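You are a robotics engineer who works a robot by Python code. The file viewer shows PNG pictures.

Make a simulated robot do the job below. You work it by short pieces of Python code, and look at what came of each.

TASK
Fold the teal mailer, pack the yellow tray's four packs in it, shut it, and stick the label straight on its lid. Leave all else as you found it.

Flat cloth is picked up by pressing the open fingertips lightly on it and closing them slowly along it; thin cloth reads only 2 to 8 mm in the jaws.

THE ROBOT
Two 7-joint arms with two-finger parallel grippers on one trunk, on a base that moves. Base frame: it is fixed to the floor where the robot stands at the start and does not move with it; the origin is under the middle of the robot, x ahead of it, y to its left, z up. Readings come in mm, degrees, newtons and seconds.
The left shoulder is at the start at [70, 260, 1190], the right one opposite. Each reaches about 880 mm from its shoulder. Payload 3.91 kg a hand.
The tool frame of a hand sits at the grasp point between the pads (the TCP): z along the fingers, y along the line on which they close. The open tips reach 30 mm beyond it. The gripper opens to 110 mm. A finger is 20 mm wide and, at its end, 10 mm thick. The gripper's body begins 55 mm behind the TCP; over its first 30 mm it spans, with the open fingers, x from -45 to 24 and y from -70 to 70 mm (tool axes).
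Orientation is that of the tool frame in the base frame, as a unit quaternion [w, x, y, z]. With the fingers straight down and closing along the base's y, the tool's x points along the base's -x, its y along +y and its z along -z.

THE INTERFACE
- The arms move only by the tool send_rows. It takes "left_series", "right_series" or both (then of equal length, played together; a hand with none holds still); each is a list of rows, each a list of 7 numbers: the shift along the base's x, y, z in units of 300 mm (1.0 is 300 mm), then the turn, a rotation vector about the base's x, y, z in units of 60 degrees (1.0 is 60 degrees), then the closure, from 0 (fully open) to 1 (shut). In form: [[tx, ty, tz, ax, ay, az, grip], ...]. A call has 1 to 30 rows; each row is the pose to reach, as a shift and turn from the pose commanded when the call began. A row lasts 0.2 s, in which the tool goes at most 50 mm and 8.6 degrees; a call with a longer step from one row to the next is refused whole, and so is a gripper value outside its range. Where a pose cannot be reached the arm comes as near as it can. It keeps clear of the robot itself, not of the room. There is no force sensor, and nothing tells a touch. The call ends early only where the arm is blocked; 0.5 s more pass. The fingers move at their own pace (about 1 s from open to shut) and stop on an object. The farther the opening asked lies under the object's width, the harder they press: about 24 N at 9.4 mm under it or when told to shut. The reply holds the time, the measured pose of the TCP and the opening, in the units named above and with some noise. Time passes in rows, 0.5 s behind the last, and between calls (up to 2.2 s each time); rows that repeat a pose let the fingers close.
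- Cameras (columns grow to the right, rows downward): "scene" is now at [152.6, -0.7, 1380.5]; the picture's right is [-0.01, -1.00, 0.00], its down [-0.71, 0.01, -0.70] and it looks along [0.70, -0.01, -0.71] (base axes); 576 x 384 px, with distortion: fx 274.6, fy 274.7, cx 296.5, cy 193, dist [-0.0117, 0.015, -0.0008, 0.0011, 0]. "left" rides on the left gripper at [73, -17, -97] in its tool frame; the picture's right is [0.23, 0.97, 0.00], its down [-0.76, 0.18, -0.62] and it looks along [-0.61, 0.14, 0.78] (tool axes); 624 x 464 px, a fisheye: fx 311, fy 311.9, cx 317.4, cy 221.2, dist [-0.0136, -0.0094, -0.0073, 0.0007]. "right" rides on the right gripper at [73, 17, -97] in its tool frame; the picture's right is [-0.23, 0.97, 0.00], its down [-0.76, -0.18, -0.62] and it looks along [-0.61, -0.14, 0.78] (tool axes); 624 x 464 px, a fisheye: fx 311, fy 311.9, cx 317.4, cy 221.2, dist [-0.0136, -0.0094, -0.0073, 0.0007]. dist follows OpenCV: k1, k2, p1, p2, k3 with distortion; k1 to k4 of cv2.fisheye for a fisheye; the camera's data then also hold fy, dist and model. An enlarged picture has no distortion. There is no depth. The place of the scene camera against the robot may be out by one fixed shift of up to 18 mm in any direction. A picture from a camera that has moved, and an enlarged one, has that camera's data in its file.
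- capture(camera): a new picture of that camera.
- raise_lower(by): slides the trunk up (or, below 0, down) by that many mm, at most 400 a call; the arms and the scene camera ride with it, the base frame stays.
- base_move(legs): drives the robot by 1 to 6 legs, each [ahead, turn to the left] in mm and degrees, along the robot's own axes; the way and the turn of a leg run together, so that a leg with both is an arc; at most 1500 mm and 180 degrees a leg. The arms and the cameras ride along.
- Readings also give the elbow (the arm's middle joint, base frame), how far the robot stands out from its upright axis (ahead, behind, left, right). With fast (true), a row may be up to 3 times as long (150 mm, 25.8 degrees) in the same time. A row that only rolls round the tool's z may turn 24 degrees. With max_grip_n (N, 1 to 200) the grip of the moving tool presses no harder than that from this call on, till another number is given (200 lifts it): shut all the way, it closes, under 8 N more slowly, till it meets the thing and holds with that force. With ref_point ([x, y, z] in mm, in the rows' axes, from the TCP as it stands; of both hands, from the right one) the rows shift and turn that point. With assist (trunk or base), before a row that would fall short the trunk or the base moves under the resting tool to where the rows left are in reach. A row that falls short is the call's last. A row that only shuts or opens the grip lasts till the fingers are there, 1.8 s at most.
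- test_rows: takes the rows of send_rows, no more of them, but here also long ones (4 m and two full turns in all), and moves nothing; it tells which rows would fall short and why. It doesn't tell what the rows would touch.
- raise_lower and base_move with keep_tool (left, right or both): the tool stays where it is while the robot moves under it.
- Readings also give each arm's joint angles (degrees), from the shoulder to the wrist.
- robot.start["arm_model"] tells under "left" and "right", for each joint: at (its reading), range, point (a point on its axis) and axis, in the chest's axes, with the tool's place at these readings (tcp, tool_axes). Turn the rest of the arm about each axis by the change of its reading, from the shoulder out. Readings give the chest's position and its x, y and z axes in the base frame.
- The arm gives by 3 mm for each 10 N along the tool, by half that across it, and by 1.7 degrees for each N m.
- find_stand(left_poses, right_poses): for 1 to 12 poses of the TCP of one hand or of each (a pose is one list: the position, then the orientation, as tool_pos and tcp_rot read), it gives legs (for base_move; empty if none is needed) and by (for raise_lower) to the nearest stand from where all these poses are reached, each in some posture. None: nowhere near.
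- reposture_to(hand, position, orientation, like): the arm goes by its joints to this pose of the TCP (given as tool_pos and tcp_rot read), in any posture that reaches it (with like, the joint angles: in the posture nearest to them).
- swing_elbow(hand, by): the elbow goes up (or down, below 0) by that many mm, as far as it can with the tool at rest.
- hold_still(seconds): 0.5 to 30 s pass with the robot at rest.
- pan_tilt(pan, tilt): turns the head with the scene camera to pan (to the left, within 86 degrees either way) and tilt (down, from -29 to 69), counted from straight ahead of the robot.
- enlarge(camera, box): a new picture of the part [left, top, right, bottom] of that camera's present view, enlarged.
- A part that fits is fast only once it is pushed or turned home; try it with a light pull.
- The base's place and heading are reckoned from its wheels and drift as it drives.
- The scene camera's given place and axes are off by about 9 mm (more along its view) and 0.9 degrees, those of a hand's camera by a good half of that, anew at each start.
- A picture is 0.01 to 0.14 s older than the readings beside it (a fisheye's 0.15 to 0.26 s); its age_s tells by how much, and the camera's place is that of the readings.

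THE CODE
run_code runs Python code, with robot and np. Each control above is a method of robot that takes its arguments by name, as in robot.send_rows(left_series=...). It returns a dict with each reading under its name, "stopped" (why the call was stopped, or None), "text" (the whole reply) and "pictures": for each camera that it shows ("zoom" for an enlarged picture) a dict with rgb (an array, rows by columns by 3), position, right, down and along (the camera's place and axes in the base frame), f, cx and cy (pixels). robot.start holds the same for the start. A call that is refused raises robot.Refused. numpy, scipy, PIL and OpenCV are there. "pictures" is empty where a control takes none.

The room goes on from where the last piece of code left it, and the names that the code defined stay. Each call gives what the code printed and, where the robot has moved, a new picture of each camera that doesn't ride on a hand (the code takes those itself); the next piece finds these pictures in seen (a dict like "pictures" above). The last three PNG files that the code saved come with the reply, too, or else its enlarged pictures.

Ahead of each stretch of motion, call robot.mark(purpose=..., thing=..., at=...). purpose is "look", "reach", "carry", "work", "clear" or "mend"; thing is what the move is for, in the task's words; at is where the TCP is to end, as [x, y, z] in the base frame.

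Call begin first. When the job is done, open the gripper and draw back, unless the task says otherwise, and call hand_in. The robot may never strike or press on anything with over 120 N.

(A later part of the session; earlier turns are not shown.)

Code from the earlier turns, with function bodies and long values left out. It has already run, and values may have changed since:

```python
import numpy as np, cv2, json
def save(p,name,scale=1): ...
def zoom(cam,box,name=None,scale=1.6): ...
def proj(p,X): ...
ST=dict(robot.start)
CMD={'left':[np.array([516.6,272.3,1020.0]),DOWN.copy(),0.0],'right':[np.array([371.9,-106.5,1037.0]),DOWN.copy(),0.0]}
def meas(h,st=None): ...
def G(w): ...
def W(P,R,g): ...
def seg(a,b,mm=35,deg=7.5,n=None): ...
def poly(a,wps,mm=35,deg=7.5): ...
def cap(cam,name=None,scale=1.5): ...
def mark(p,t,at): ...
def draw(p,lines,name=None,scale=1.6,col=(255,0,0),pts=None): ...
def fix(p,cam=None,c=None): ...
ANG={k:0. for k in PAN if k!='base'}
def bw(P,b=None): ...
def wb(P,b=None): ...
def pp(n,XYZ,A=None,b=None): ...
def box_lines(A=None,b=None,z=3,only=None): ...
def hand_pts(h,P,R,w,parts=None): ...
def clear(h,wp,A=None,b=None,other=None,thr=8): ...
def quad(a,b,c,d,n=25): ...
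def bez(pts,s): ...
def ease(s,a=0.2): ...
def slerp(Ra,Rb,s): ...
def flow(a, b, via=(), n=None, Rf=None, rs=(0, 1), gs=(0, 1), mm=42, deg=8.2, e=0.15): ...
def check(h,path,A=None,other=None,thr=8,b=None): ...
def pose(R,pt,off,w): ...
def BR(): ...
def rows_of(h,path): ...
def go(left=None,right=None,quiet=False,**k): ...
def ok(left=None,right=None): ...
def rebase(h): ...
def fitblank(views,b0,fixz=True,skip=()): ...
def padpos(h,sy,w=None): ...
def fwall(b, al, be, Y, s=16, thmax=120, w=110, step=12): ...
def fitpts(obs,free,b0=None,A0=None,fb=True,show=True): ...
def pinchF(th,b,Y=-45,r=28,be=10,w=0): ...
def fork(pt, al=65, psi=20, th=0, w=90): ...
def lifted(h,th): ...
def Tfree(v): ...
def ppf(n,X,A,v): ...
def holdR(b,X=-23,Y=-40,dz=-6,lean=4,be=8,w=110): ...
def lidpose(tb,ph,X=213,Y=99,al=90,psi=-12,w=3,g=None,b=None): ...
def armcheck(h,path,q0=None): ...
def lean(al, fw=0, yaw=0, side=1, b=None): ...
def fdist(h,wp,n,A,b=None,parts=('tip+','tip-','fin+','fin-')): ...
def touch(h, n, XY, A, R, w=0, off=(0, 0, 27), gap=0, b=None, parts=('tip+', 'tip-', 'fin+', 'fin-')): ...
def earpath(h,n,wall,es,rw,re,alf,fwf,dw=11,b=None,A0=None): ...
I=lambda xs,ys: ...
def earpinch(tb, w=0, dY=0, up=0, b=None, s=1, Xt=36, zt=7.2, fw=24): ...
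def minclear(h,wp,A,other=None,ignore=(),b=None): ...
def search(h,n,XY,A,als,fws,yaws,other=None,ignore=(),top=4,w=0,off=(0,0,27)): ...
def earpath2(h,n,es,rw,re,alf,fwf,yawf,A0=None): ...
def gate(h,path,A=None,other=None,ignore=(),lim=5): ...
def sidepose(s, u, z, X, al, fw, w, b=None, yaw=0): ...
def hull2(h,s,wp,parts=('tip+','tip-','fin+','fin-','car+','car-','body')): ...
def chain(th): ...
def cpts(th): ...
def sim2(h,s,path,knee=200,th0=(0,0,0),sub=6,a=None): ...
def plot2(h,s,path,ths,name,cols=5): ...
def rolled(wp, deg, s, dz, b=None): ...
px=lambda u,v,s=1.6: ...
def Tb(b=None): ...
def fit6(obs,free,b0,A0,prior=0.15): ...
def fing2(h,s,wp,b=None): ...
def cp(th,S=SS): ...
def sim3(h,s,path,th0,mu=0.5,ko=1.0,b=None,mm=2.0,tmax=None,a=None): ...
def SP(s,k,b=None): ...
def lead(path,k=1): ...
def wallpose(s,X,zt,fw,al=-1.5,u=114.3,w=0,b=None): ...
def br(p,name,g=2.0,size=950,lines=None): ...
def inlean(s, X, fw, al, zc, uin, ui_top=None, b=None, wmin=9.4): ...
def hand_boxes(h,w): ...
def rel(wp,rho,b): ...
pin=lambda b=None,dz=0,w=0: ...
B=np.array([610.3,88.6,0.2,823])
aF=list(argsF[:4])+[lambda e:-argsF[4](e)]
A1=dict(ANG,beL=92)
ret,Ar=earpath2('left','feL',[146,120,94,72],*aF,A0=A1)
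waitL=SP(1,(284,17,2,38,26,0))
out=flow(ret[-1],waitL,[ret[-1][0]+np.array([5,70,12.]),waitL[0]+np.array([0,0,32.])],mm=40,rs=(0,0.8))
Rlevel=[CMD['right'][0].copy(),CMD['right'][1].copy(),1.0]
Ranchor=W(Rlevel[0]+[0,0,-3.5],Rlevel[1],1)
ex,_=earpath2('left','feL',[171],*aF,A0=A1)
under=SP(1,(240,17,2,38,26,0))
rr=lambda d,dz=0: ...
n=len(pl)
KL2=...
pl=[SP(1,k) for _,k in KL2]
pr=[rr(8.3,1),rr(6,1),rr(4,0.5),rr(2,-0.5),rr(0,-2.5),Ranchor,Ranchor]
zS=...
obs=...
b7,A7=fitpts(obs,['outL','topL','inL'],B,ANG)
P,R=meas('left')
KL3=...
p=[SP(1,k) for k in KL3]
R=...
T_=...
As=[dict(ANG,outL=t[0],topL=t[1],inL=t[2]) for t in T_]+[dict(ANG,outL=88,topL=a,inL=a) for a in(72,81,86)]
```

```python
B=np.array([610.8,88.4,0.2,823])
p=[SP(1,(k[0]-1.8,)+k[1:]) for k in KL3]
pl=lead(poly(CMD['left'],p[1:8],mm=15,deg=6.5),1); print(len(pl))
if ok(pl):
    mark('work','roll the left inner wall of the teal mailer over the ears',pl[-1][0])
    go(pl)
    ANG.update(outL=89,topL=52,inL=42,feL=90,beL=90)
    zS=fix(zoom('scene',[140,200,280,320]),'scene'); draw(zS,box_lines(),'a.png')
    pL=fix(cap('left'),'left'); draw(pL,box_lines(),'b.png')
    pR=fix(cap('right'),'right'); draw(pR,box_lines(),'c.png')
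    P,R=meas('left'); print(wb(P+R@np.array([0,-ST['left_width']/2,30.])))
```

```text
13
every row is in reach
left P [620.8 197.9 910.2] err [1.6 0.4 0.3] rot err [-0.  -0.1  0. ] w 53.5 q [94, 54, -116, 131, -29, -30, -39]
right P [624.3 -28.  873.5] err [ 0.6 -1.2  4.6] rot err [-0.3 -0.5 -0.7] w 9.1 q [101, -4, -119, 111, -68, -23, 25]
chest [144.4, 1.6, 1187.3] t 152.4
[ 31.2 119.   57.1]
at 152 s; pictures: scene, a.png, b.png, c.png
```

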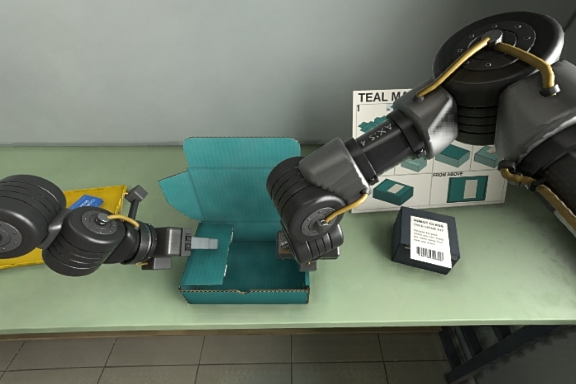

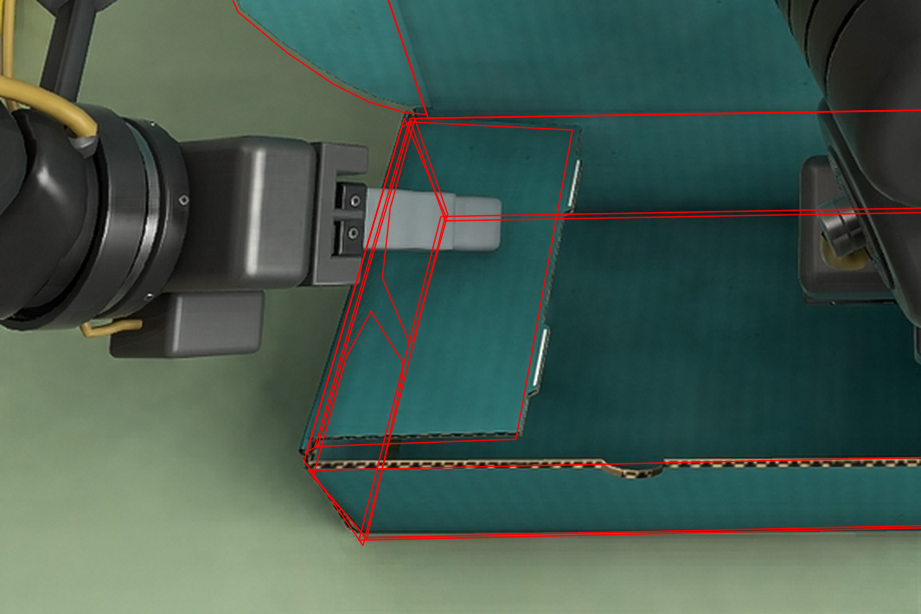

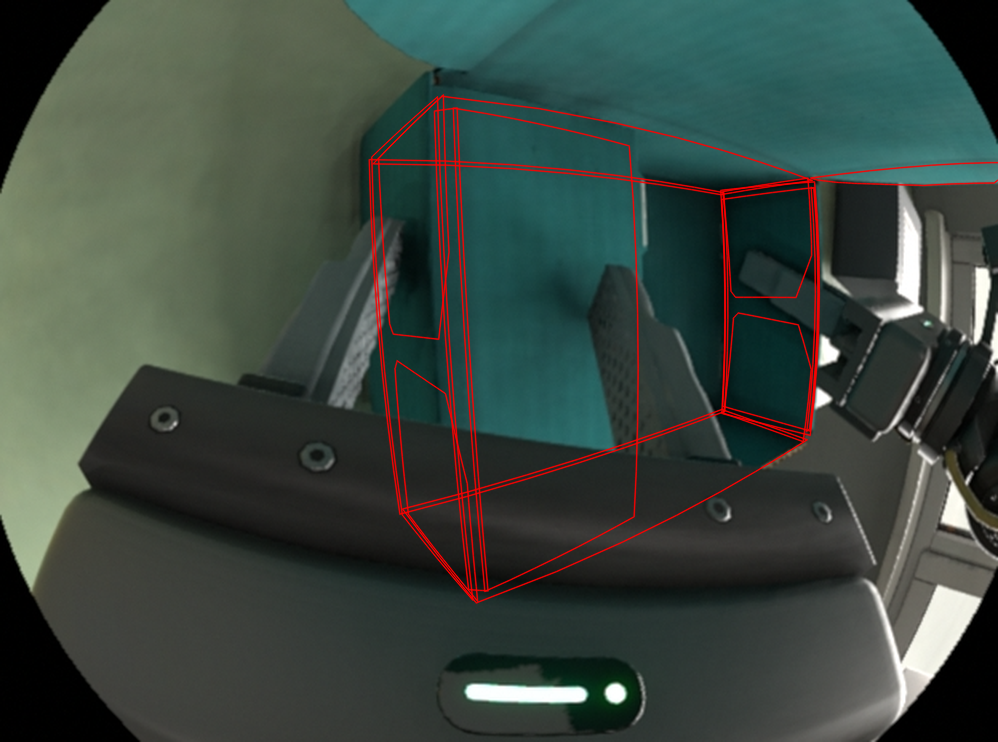

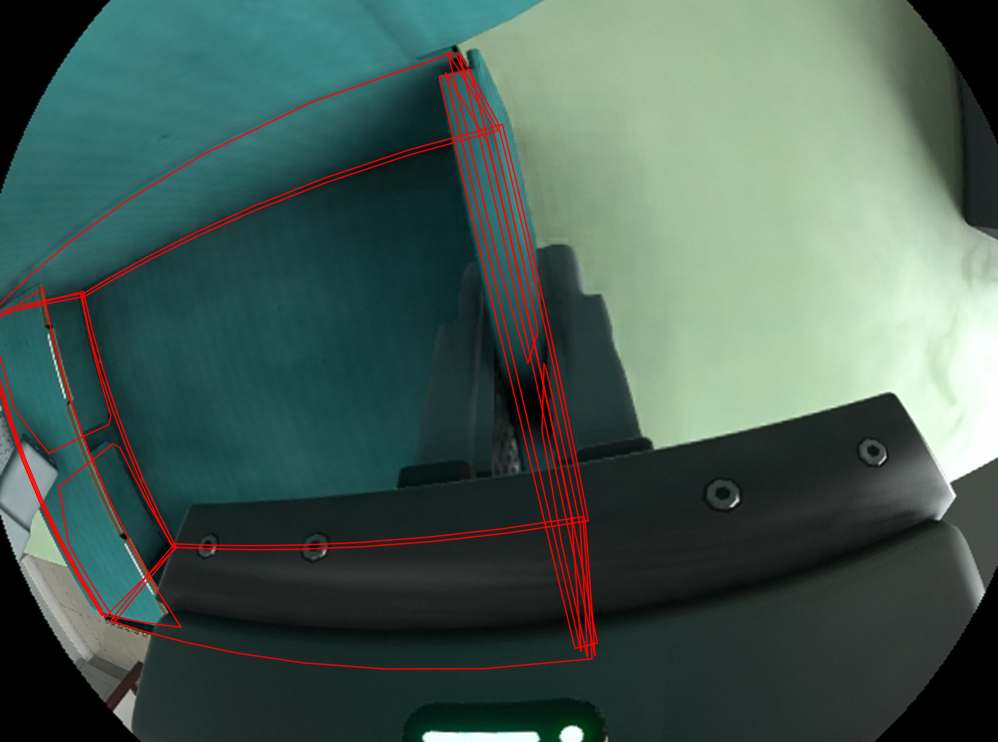

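```python
B=np.array([611.6,88.2,-0.2,823])
K4=[(70,60,21,14,32,46),(78,42,24,5,32,37),(88,29,26,0,32,27),(97,24.5,27,-1,31,18)]
p=[SP(1,k) for k in K4]+[wallpose(1,27,22.5,31,al=-1.2,u=114.2,w=10)]
pl=poly(CMD['left'],p,mm=12,deg=6); pl+=[W(pl[-1][0],pl[-1][1],1)]
if ok(pl):
    mark('work','press the left inner wall of the teal mailer out against the ears',pl[-1][0])
    r=go(pl)
    ANG.update(outL=90,topL=70,inL=110)
    P,R=meas('left'); print(wb(P+R@np.array([0,0,30.])),wb(P+R@np.array([-45,0,-63.])))
    zr=fix(zoom('right',[0,170,130,350]),'right'); br(zr,'a.png',2.5)
    pL=fix(cap('left'),'left'); draw(pL,box_lines(only=('topL','outL','base','back')),'b.png')
    zS=fix(zoom('scene',[160,230,320,320]),'scene'); draw(zS,box_lines(),'c.png')
```

```text
every row is in reach
left P [624.4 196.  880.3] err [ 0.9 -5.7 12.1] rot err [-1.5 -1.3 -0.8] w 23.1 q [101, 22, -126, 130, -66, -43, 15]
right P [622.3 -28.1 873. ] err [-1.4 -1.3  4.1] rot err [-0.3 -0.5 -0.7] w 9.1 q [101, -4, -119, 111, -68, -23, 24]
chest [143.5, -0.9, 1189.4] t 154.5
[ 28.4 107.6  34.9] [-59.3 108.3  89.5]
at 155 s; pictures: scene, a.png, b.png, c.png
```

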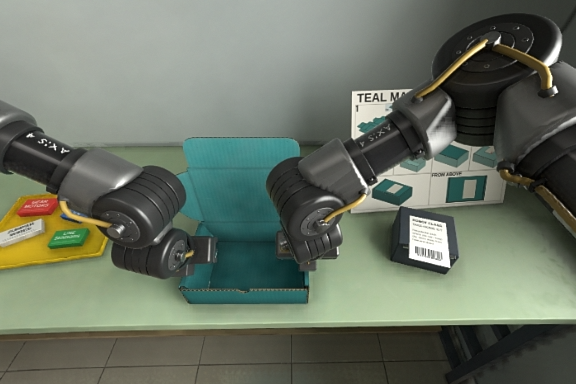

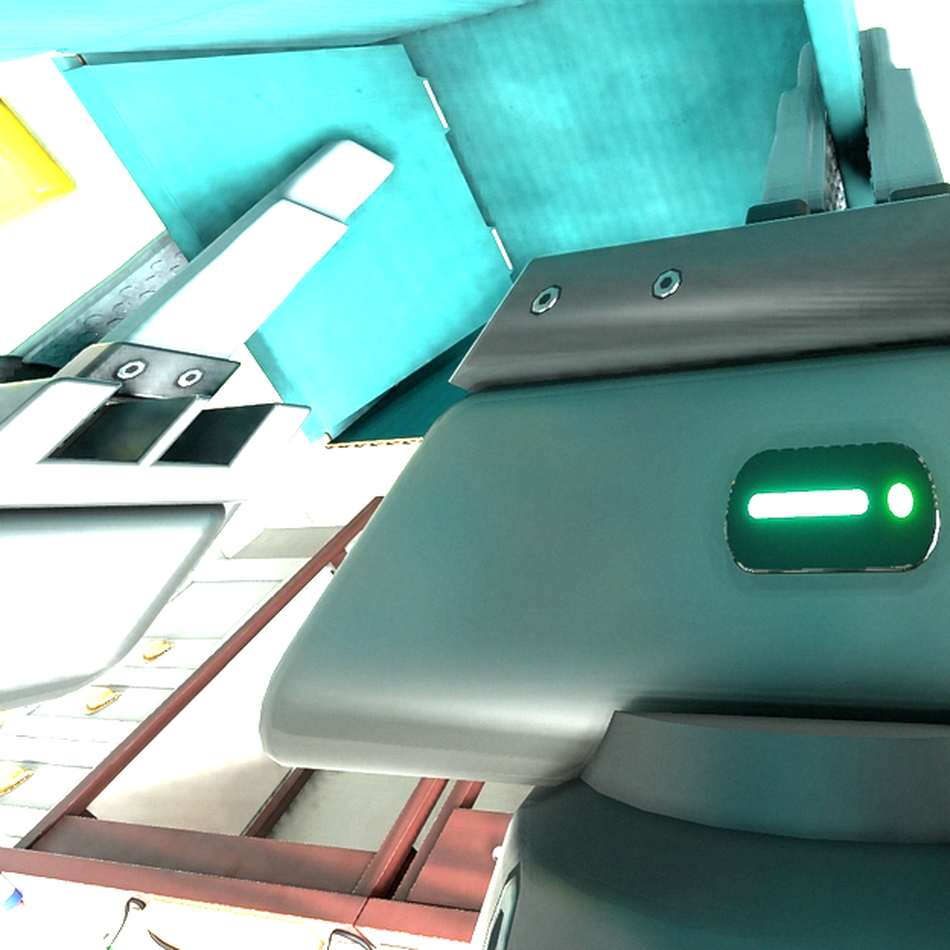

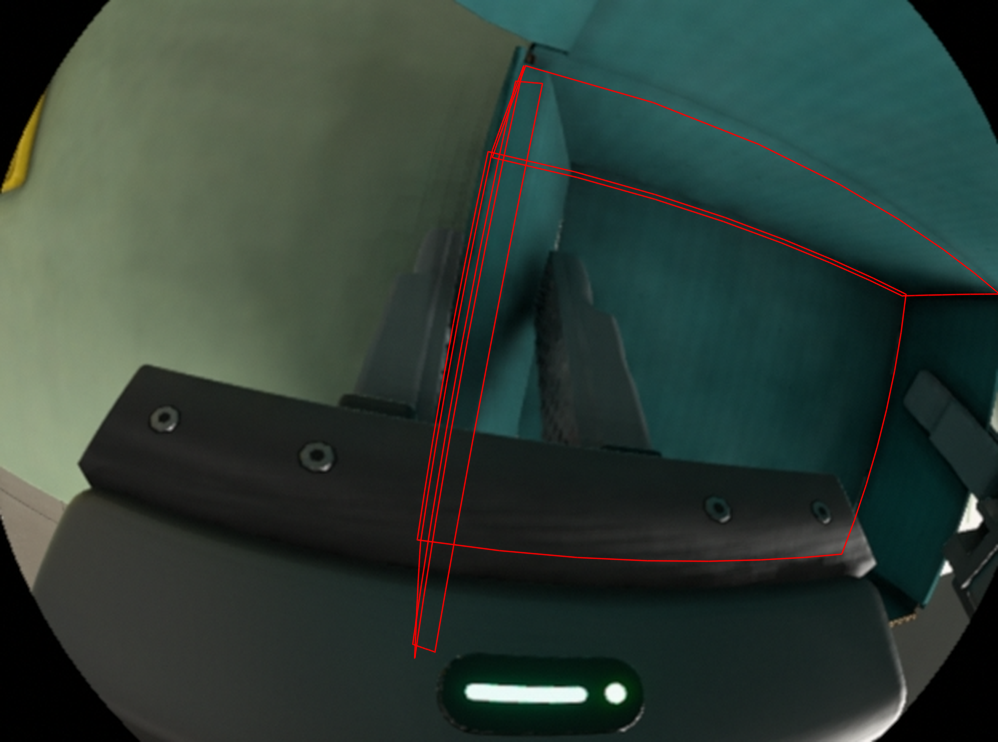

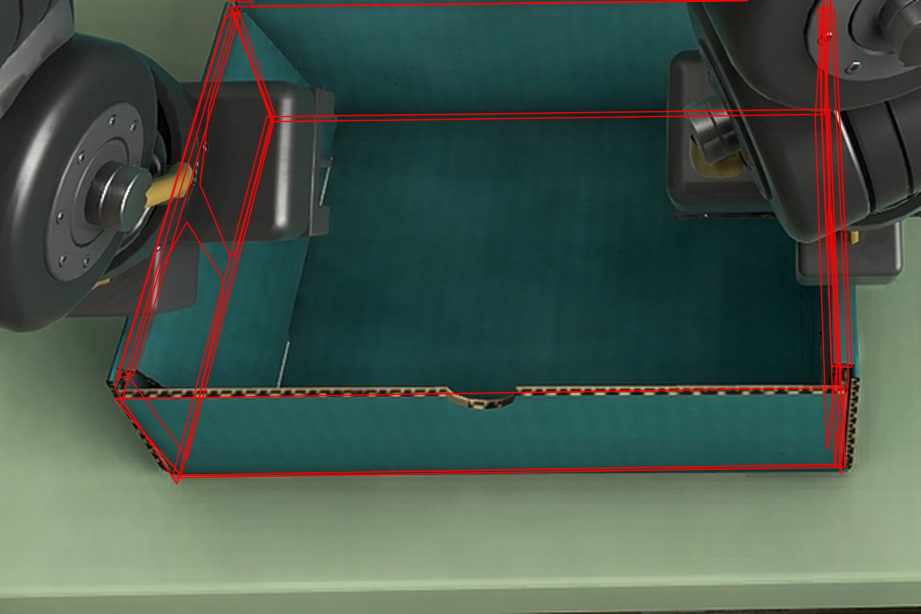

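```python
pl=[wallpose(1,27,31,31,al=-0.6,u=112),wallpose(1,27,38,31,al=-0.6,u=112.5),wallpose(1,27,39,31,al=-0.6,u=114.2),wallpose(1,27,39,31,al=-0.6,u=114.2)]
mark('mend','press the left inner wall of the teal mailer out against the ears',pl[-1][0])
r=go(pl)
P,R=meas('left'); print(wb(P+R@np.array([0,0,30.])),wb(P+R@np.array([-45,0,-63.])))
zr=fix(zoom('right',[30,180,120,340]),'right'); br(zr,'a.png',1.5)
pL=fix(cap('left'),'left'); draw(pL,box_lines(only=('topL','outL','base','back')),'b.png')
zS=fix(zoom('scene',[160,230,320,320]),'scene'); draw(zS,box_lines(),'c.png')
```

```text
left P [624.8 201.1 885.9] err [ 1.3 -0.9  1.2] rot err [-1.  -0.3 -0.1] w 19.1 q [102, 23, -126, 131, -66, -41, 14]
right P [622.6 -24.2 872.1] err [-1.1  2.6  3.2] rot err [ 0.4 -0.5 -0.6] w 9.1 q [101, -4, -119, 111, -68, -23, 24]
chest [143.8, -0.0, 1188.7] t 155.8
[ 28.4 112.8  40.3] [-58.4 113.   96.3]
at 156 s; pictures: scene, a.png, b.png, c.png
```

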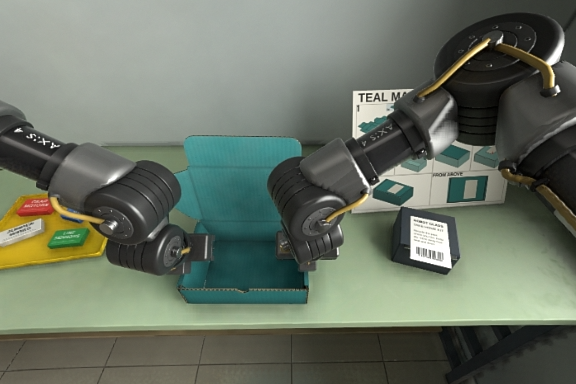

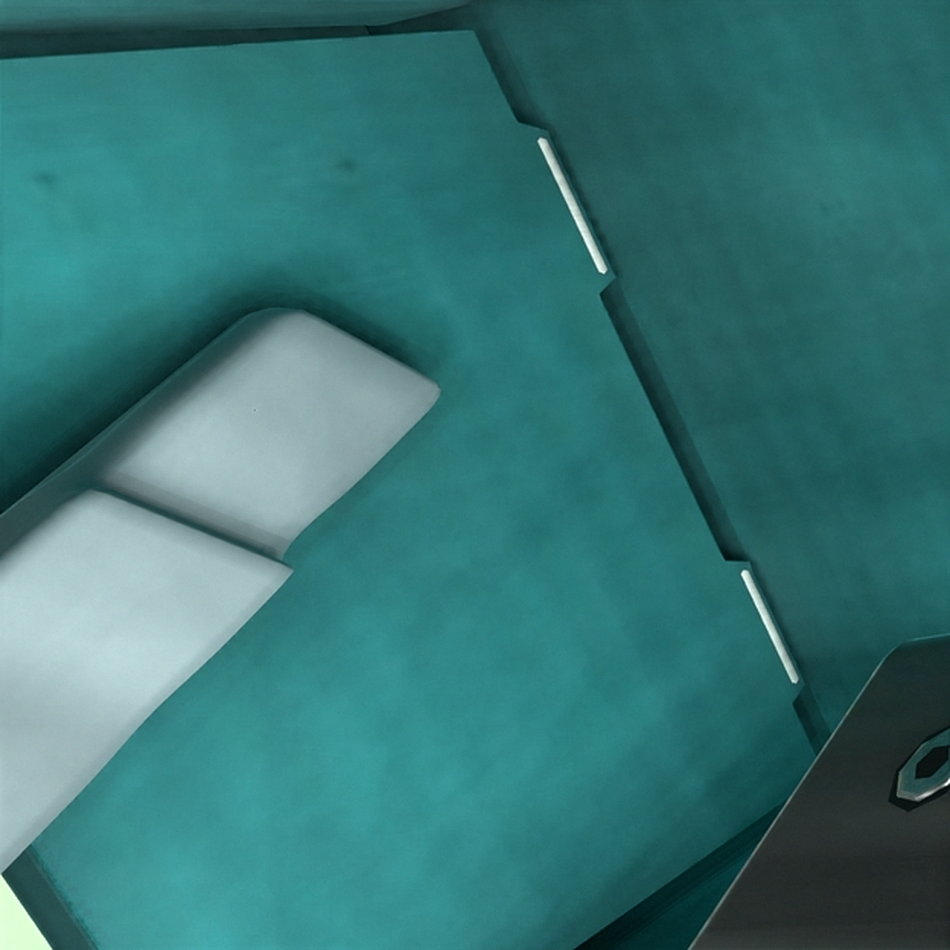

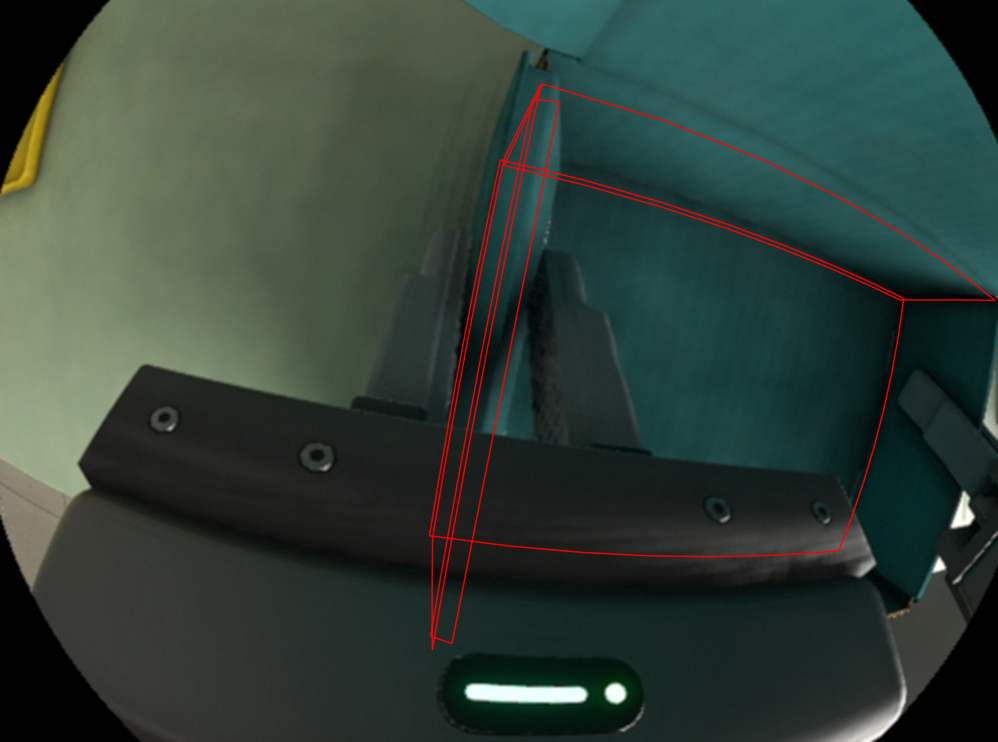

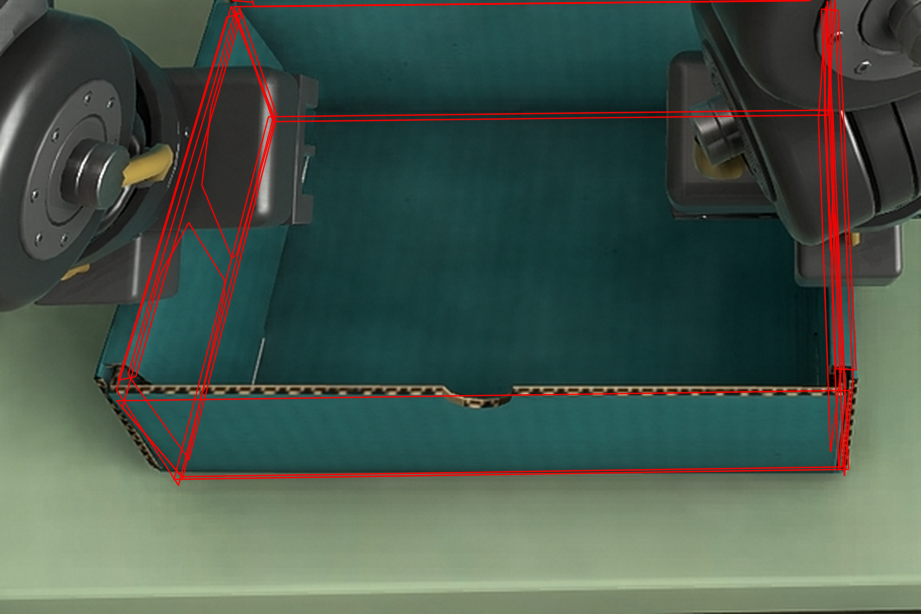

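```python
B=np.array([612.0,90.0,-0.3,823])
pl=[wallpose(1,27,39,30,al=-1,u=107,w=29),wallpose(1,27,37,29,al=-2,u=103,w=36),wallpose(1,26,28,27,al=-3,u=103,w=38),wallpose(1,25,18,26,al=-4,u=104,w=38)]
check('left',pl[-1:],dict(ANG,topL=80,inL=78),thr=8)
mark('mend','press the left inner wall of the teal mailer out against the ears',pl[-1][0])
r=go(pl)
P,R=meas('left'); print(wb(P+R@np.array([0,19,30.])),wb(P+R@np.array([0,-19,30.])),wb(P+R@np.array([-45,0,-63.])))
zr=fix(zoom('right',[30,180,120,340]),'right'); br(zr,'a.png',1.5)
pL=fix(cap('left'),'left'); draw(pL,box_lines(only=('topL','outL','base','back')),'b.png')
zS=fix(zoom('scene',[160,230,320,320]),'scene'); draw(zS,box_lines(),'c.png')
```

```text
left near: {'fin-/outL': (-0.1, 0), 'fin-/topL': (-0.1, 0), 'tip+/inL': (0.5, 0), 'tip-/outL': (2.4, 0), 'fin-/feL': (3.4, 0), 'fin-/beL': (3.5, 0), 'tip-/beL': (4.4, 0), 'side/topL': (5.5, 0), 'side/inL': (5.5, 0), 'fin-/inL': (6.2, 0), 'side/outL': (7.0, 0)}
left P [624.3 193.5 866.1] err [-0.1  1.7  1.2] rot err [-0.2  0.2  0. ] w 37.8 q [101, 19, -126, 126, -68, -34, 15]
right P [622.4 -24.2 872.1] err [-1.3  2.6  3.2] rot err [-0.1 -0.4 -0.4] w 9.1 q [101, -4, -119, 111, -68, -23, 24]
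chest [143.8, 1.3, 1187.8] t 157.2
[25.4 86.6 18. ] [ 24.2 124.5  20.3] [-56.1  99.2  83.1]
at 157 s; pictures: scene, a.png, b.png, c.png
```

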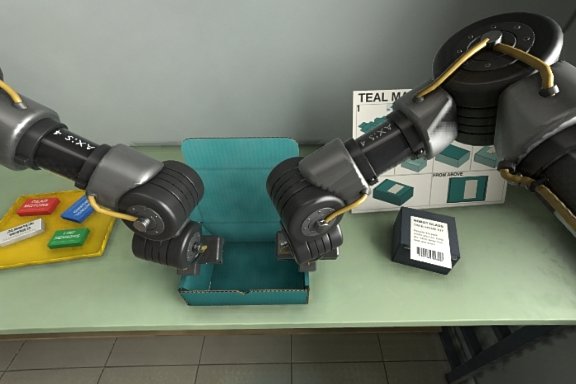

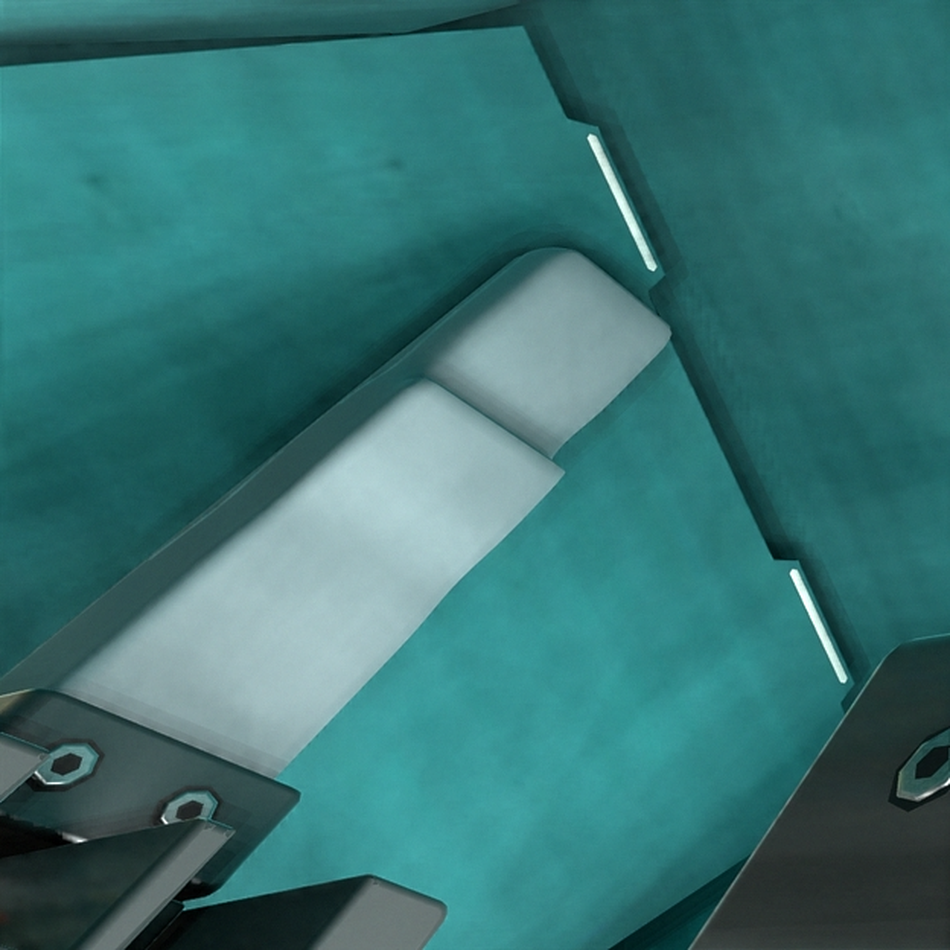

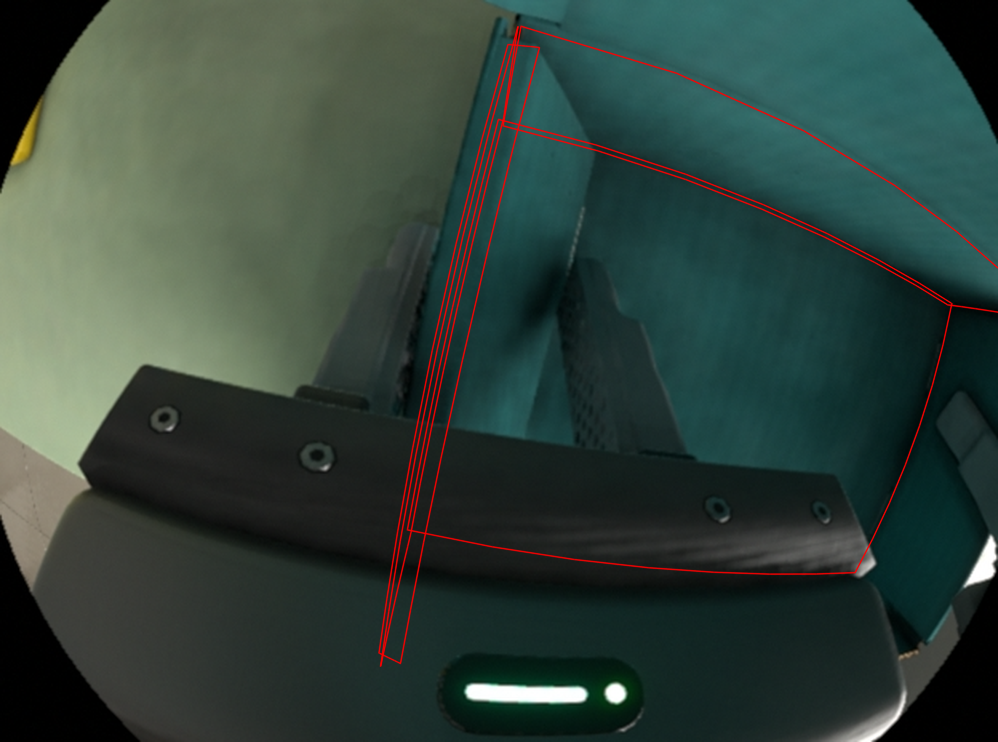

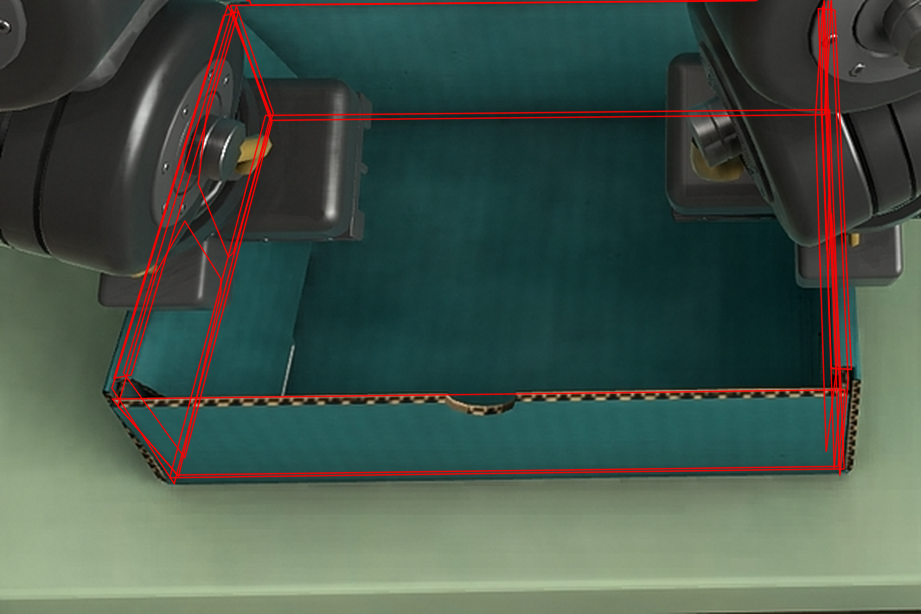

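```python
B=np.array([611.0,91.3,0.1,823])
pl=[wallpose(1,25.5,18.5,26,al=-3,u=106,w=29),wallpose(1,25.5,19.5,26,al=-2,u=109.3,w=20),wallpose(1,25.5,20.5,26,al=-1,u=112,w=11),wallpose(1,25.5,21,26,al=-0.6,u=113.3,w=0),wallpose(1,25.5,21,26,al=-0.6,u=113.3,w=0)]
mark('work','press the left inner wall of the teal mailer out against the ears',pl[-1][0])
r=go(pl)
P,R=meas('left'); print(wb(P+R@np.array([0,0,30.])),wb(P+R@np.array([-45,0,-63.])))
zr=fix(zoom('right',[30,180,120,340]),'right'); br(zr,'a.png',1.8)
pL=fix(cap('left'),'left'); draw(pL,box_lines(only=('topL','outL','base','back')),'b.png')
zS=fix(zoom('scene',[160,230,320,320]),'scene'); draw(zS,box_lines(),'c.png')
```

```text
left P [624.1 204.9 867.2] err [ 0.9  0.6 -0.8] rot err [-0.  -0.2 -0.1] w 8.7 q [100, 25, -125, 127, -64, -36, 9]
right P [622.6 -25.1 872.6] err [-1.1  1.7  3.7] rot err [ 0.2 -0.4 -0.1] w 9.1 q [101, -4, -119, 112, -68, -23, 24]
chest [143.7, 1.0, 1187.8] t 158.6
[ 26.6 113.9  20.3] [-54.9 113.1  83.8]
at 159 s; pictures: scene, a.png, b.png, c.png
```

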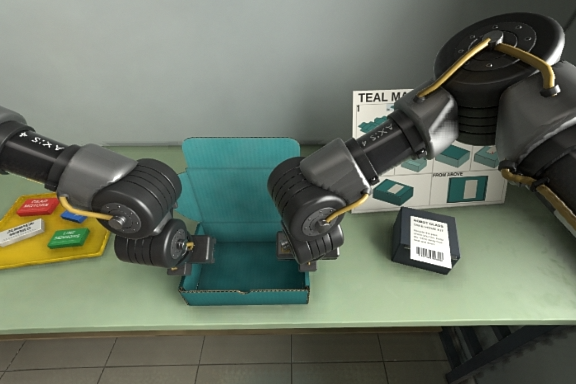

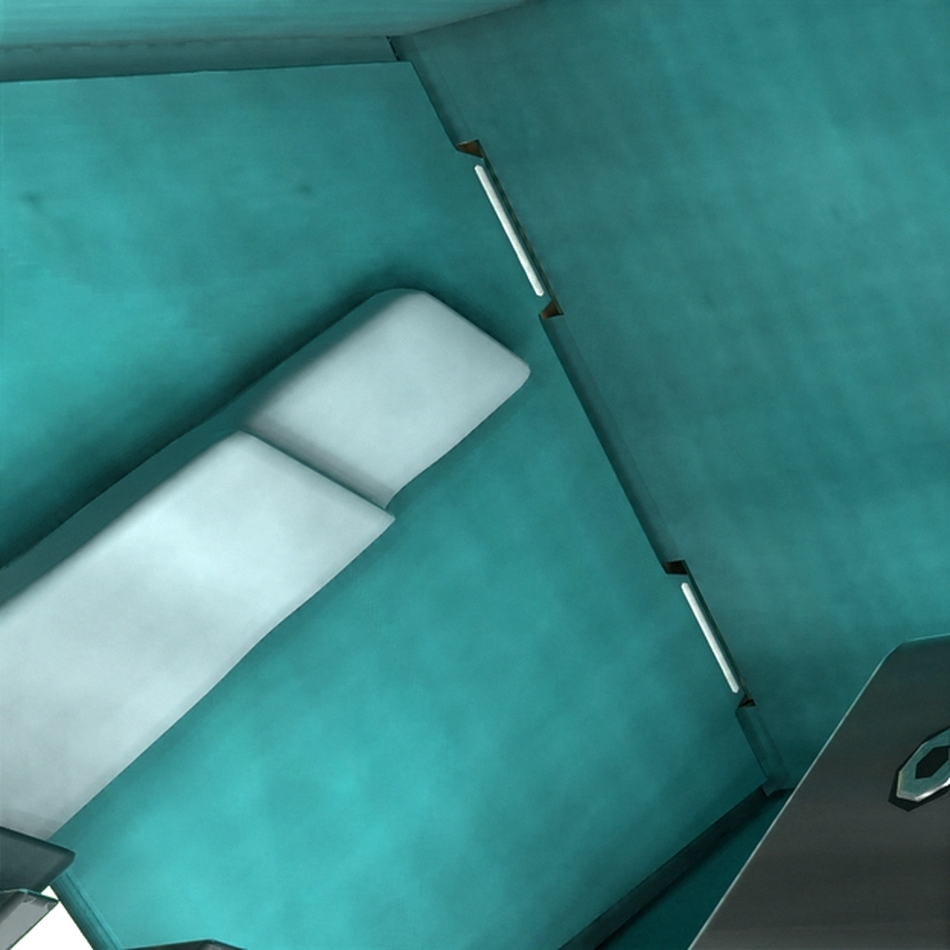

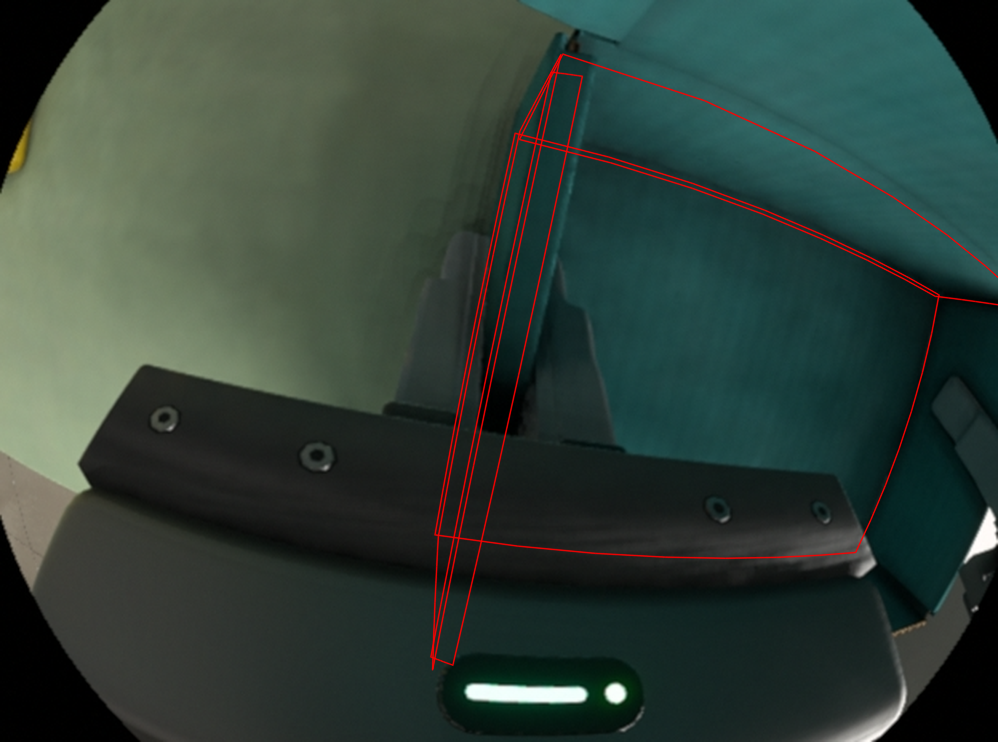

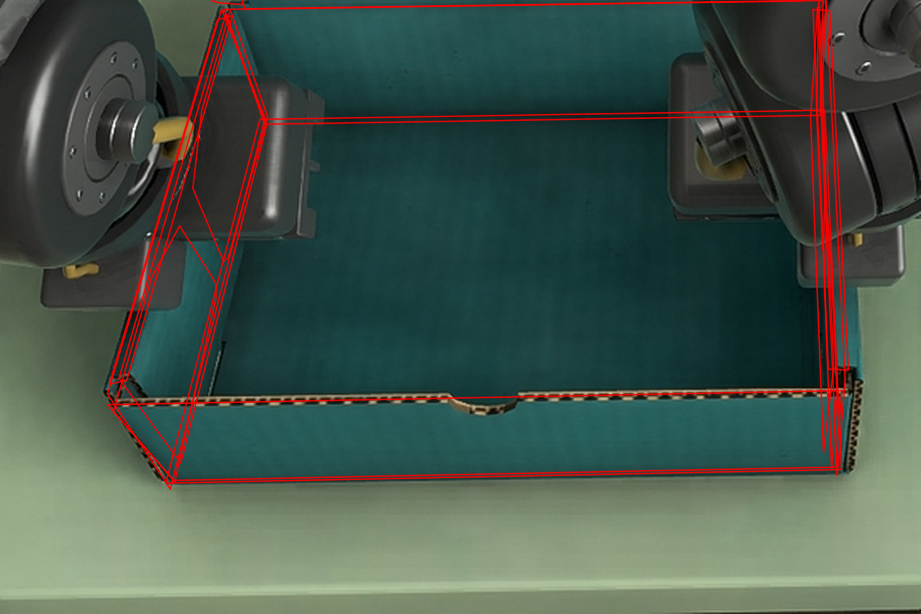

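```python
pl=[wallpose(1,27,17,29,al=-1.2,u=113.5),wallpose(1,27,11,31,al=-1.2,u=113.5),wallpose(1,27,6,32,al=-1.5,u=113.7),inlean(1,28,33,-5,62,109.0)[0],inlean(1,29,34.3,-9,62,109.0)[0],inlean(1,30,35.5,-13,60.5,109.0)[0]]
chk=inlean(1,30,33,-13,74.5,109.2); c=clear('left',W(chk[0][0],chk[0][1],G(chk[1])),ANG,None,CMD['right'],thr=30); print({k:v for k,v in c.items() if 'o.' in k or 'lid' in k or 'wing' in k})
if ok(pl):
    mark('work','press the top of the left inner wall of the teal mailer down',pl[-1][0])
    r=go(pl,max_grip_n=7)
    P,R=meas('left'); print(wb(P+R@np.array([0,r['left_width']/2,30.])),wb(P+R@np.array([-45,0,-63.])))
    zr=fix(zoom('right',[30,180,120,340]),'right'); br(zr,'a.png',1.8)
    pL=fix(cap('left'),'left'); save(pL,'b.png',1.6)
```

```text
{'cam/lid': 29.9}
every row is in reach
left P [618.9 203.6 866.2] err [-3.2 -2.8 11.4] rot err [-1.9  3.2 -2.3] w 19.4 q [102, 8, -136, 128, -73, -39, 34]
right P [622.  -26.  871.6] err [-1.7  0.8  2.7] rot err [ 0.2 -0.4  0.4] w 9.1 q [100, -3, -119, 111, -67, -23, 22]
chest [143.1, 1.8, 1191.3] t 160.5
[ 24.8 108.   19.8] [-63.3 101.9  74.4]
at 161 s; pictures: scene, a.png, b.png
```

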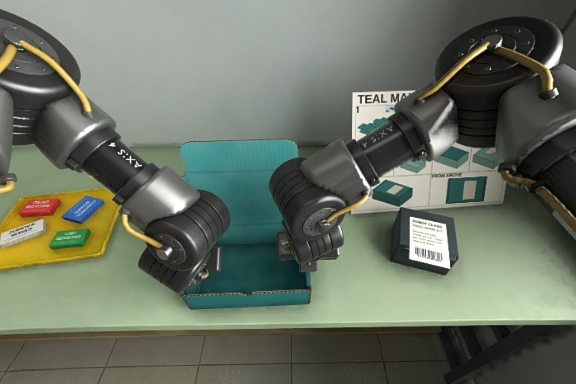

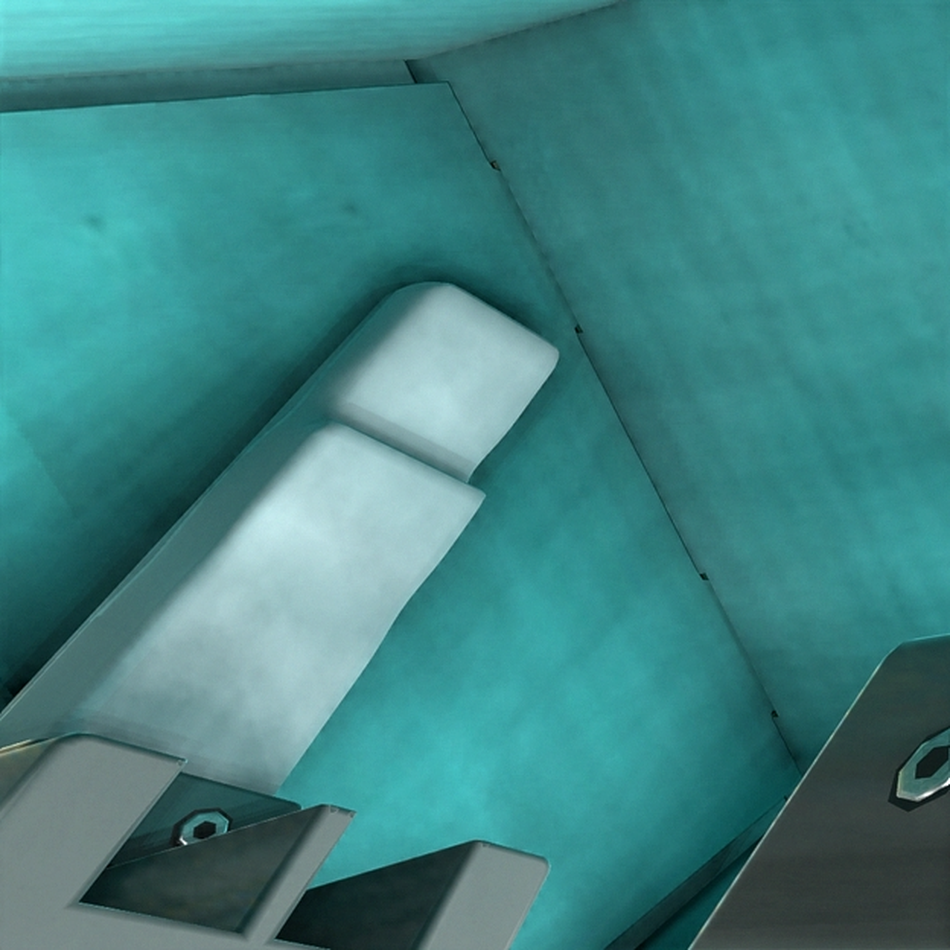

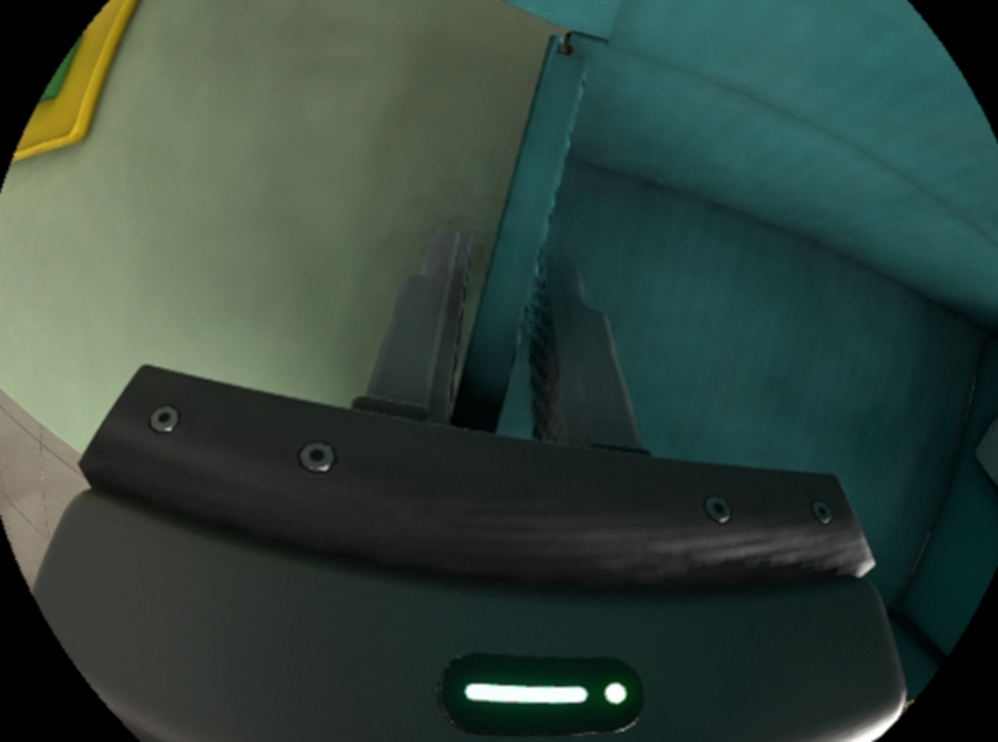

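```python
zl=fix(zoom('left',[560,215,624,390]),'left'); br(zl,'a.png',3)
zr=fix(zoom('right',[240,0,330,70]),'right'); br(zr,'b.png',1.6)
zl2=fix(zoom('left',[310,0,400,70]),'left'); br(zl2,'c.png',1.8)
s=950/624
for tp in (100,90,80,70):
    A=dict(ANG,topR=tp,inR=180-tp,topL=tp,inL=180-tp)
    uv=proj(zr,pp('topR',[(73,-189,0),(73,-195.5,0)],A))*s; d=uv[0]-uv[1]; uv2=proj(zl2,pp('topL',[(73,189,0),(73,195.5,0)],A))*s; d2=uv2[1]-uv2[0]
    print(tp,round(np.degrees(np.arctan2(d[1],d[0])),1),round(np.degrees(np.arctan2(d2[1],d2[0])),1))
```

```text
100 -19.6 22.3
90 -15.4 15.6
80 -11.3 8.7
70 -7.2 1.4
at 161 s; pictures: a.png, b.png, c.png
```

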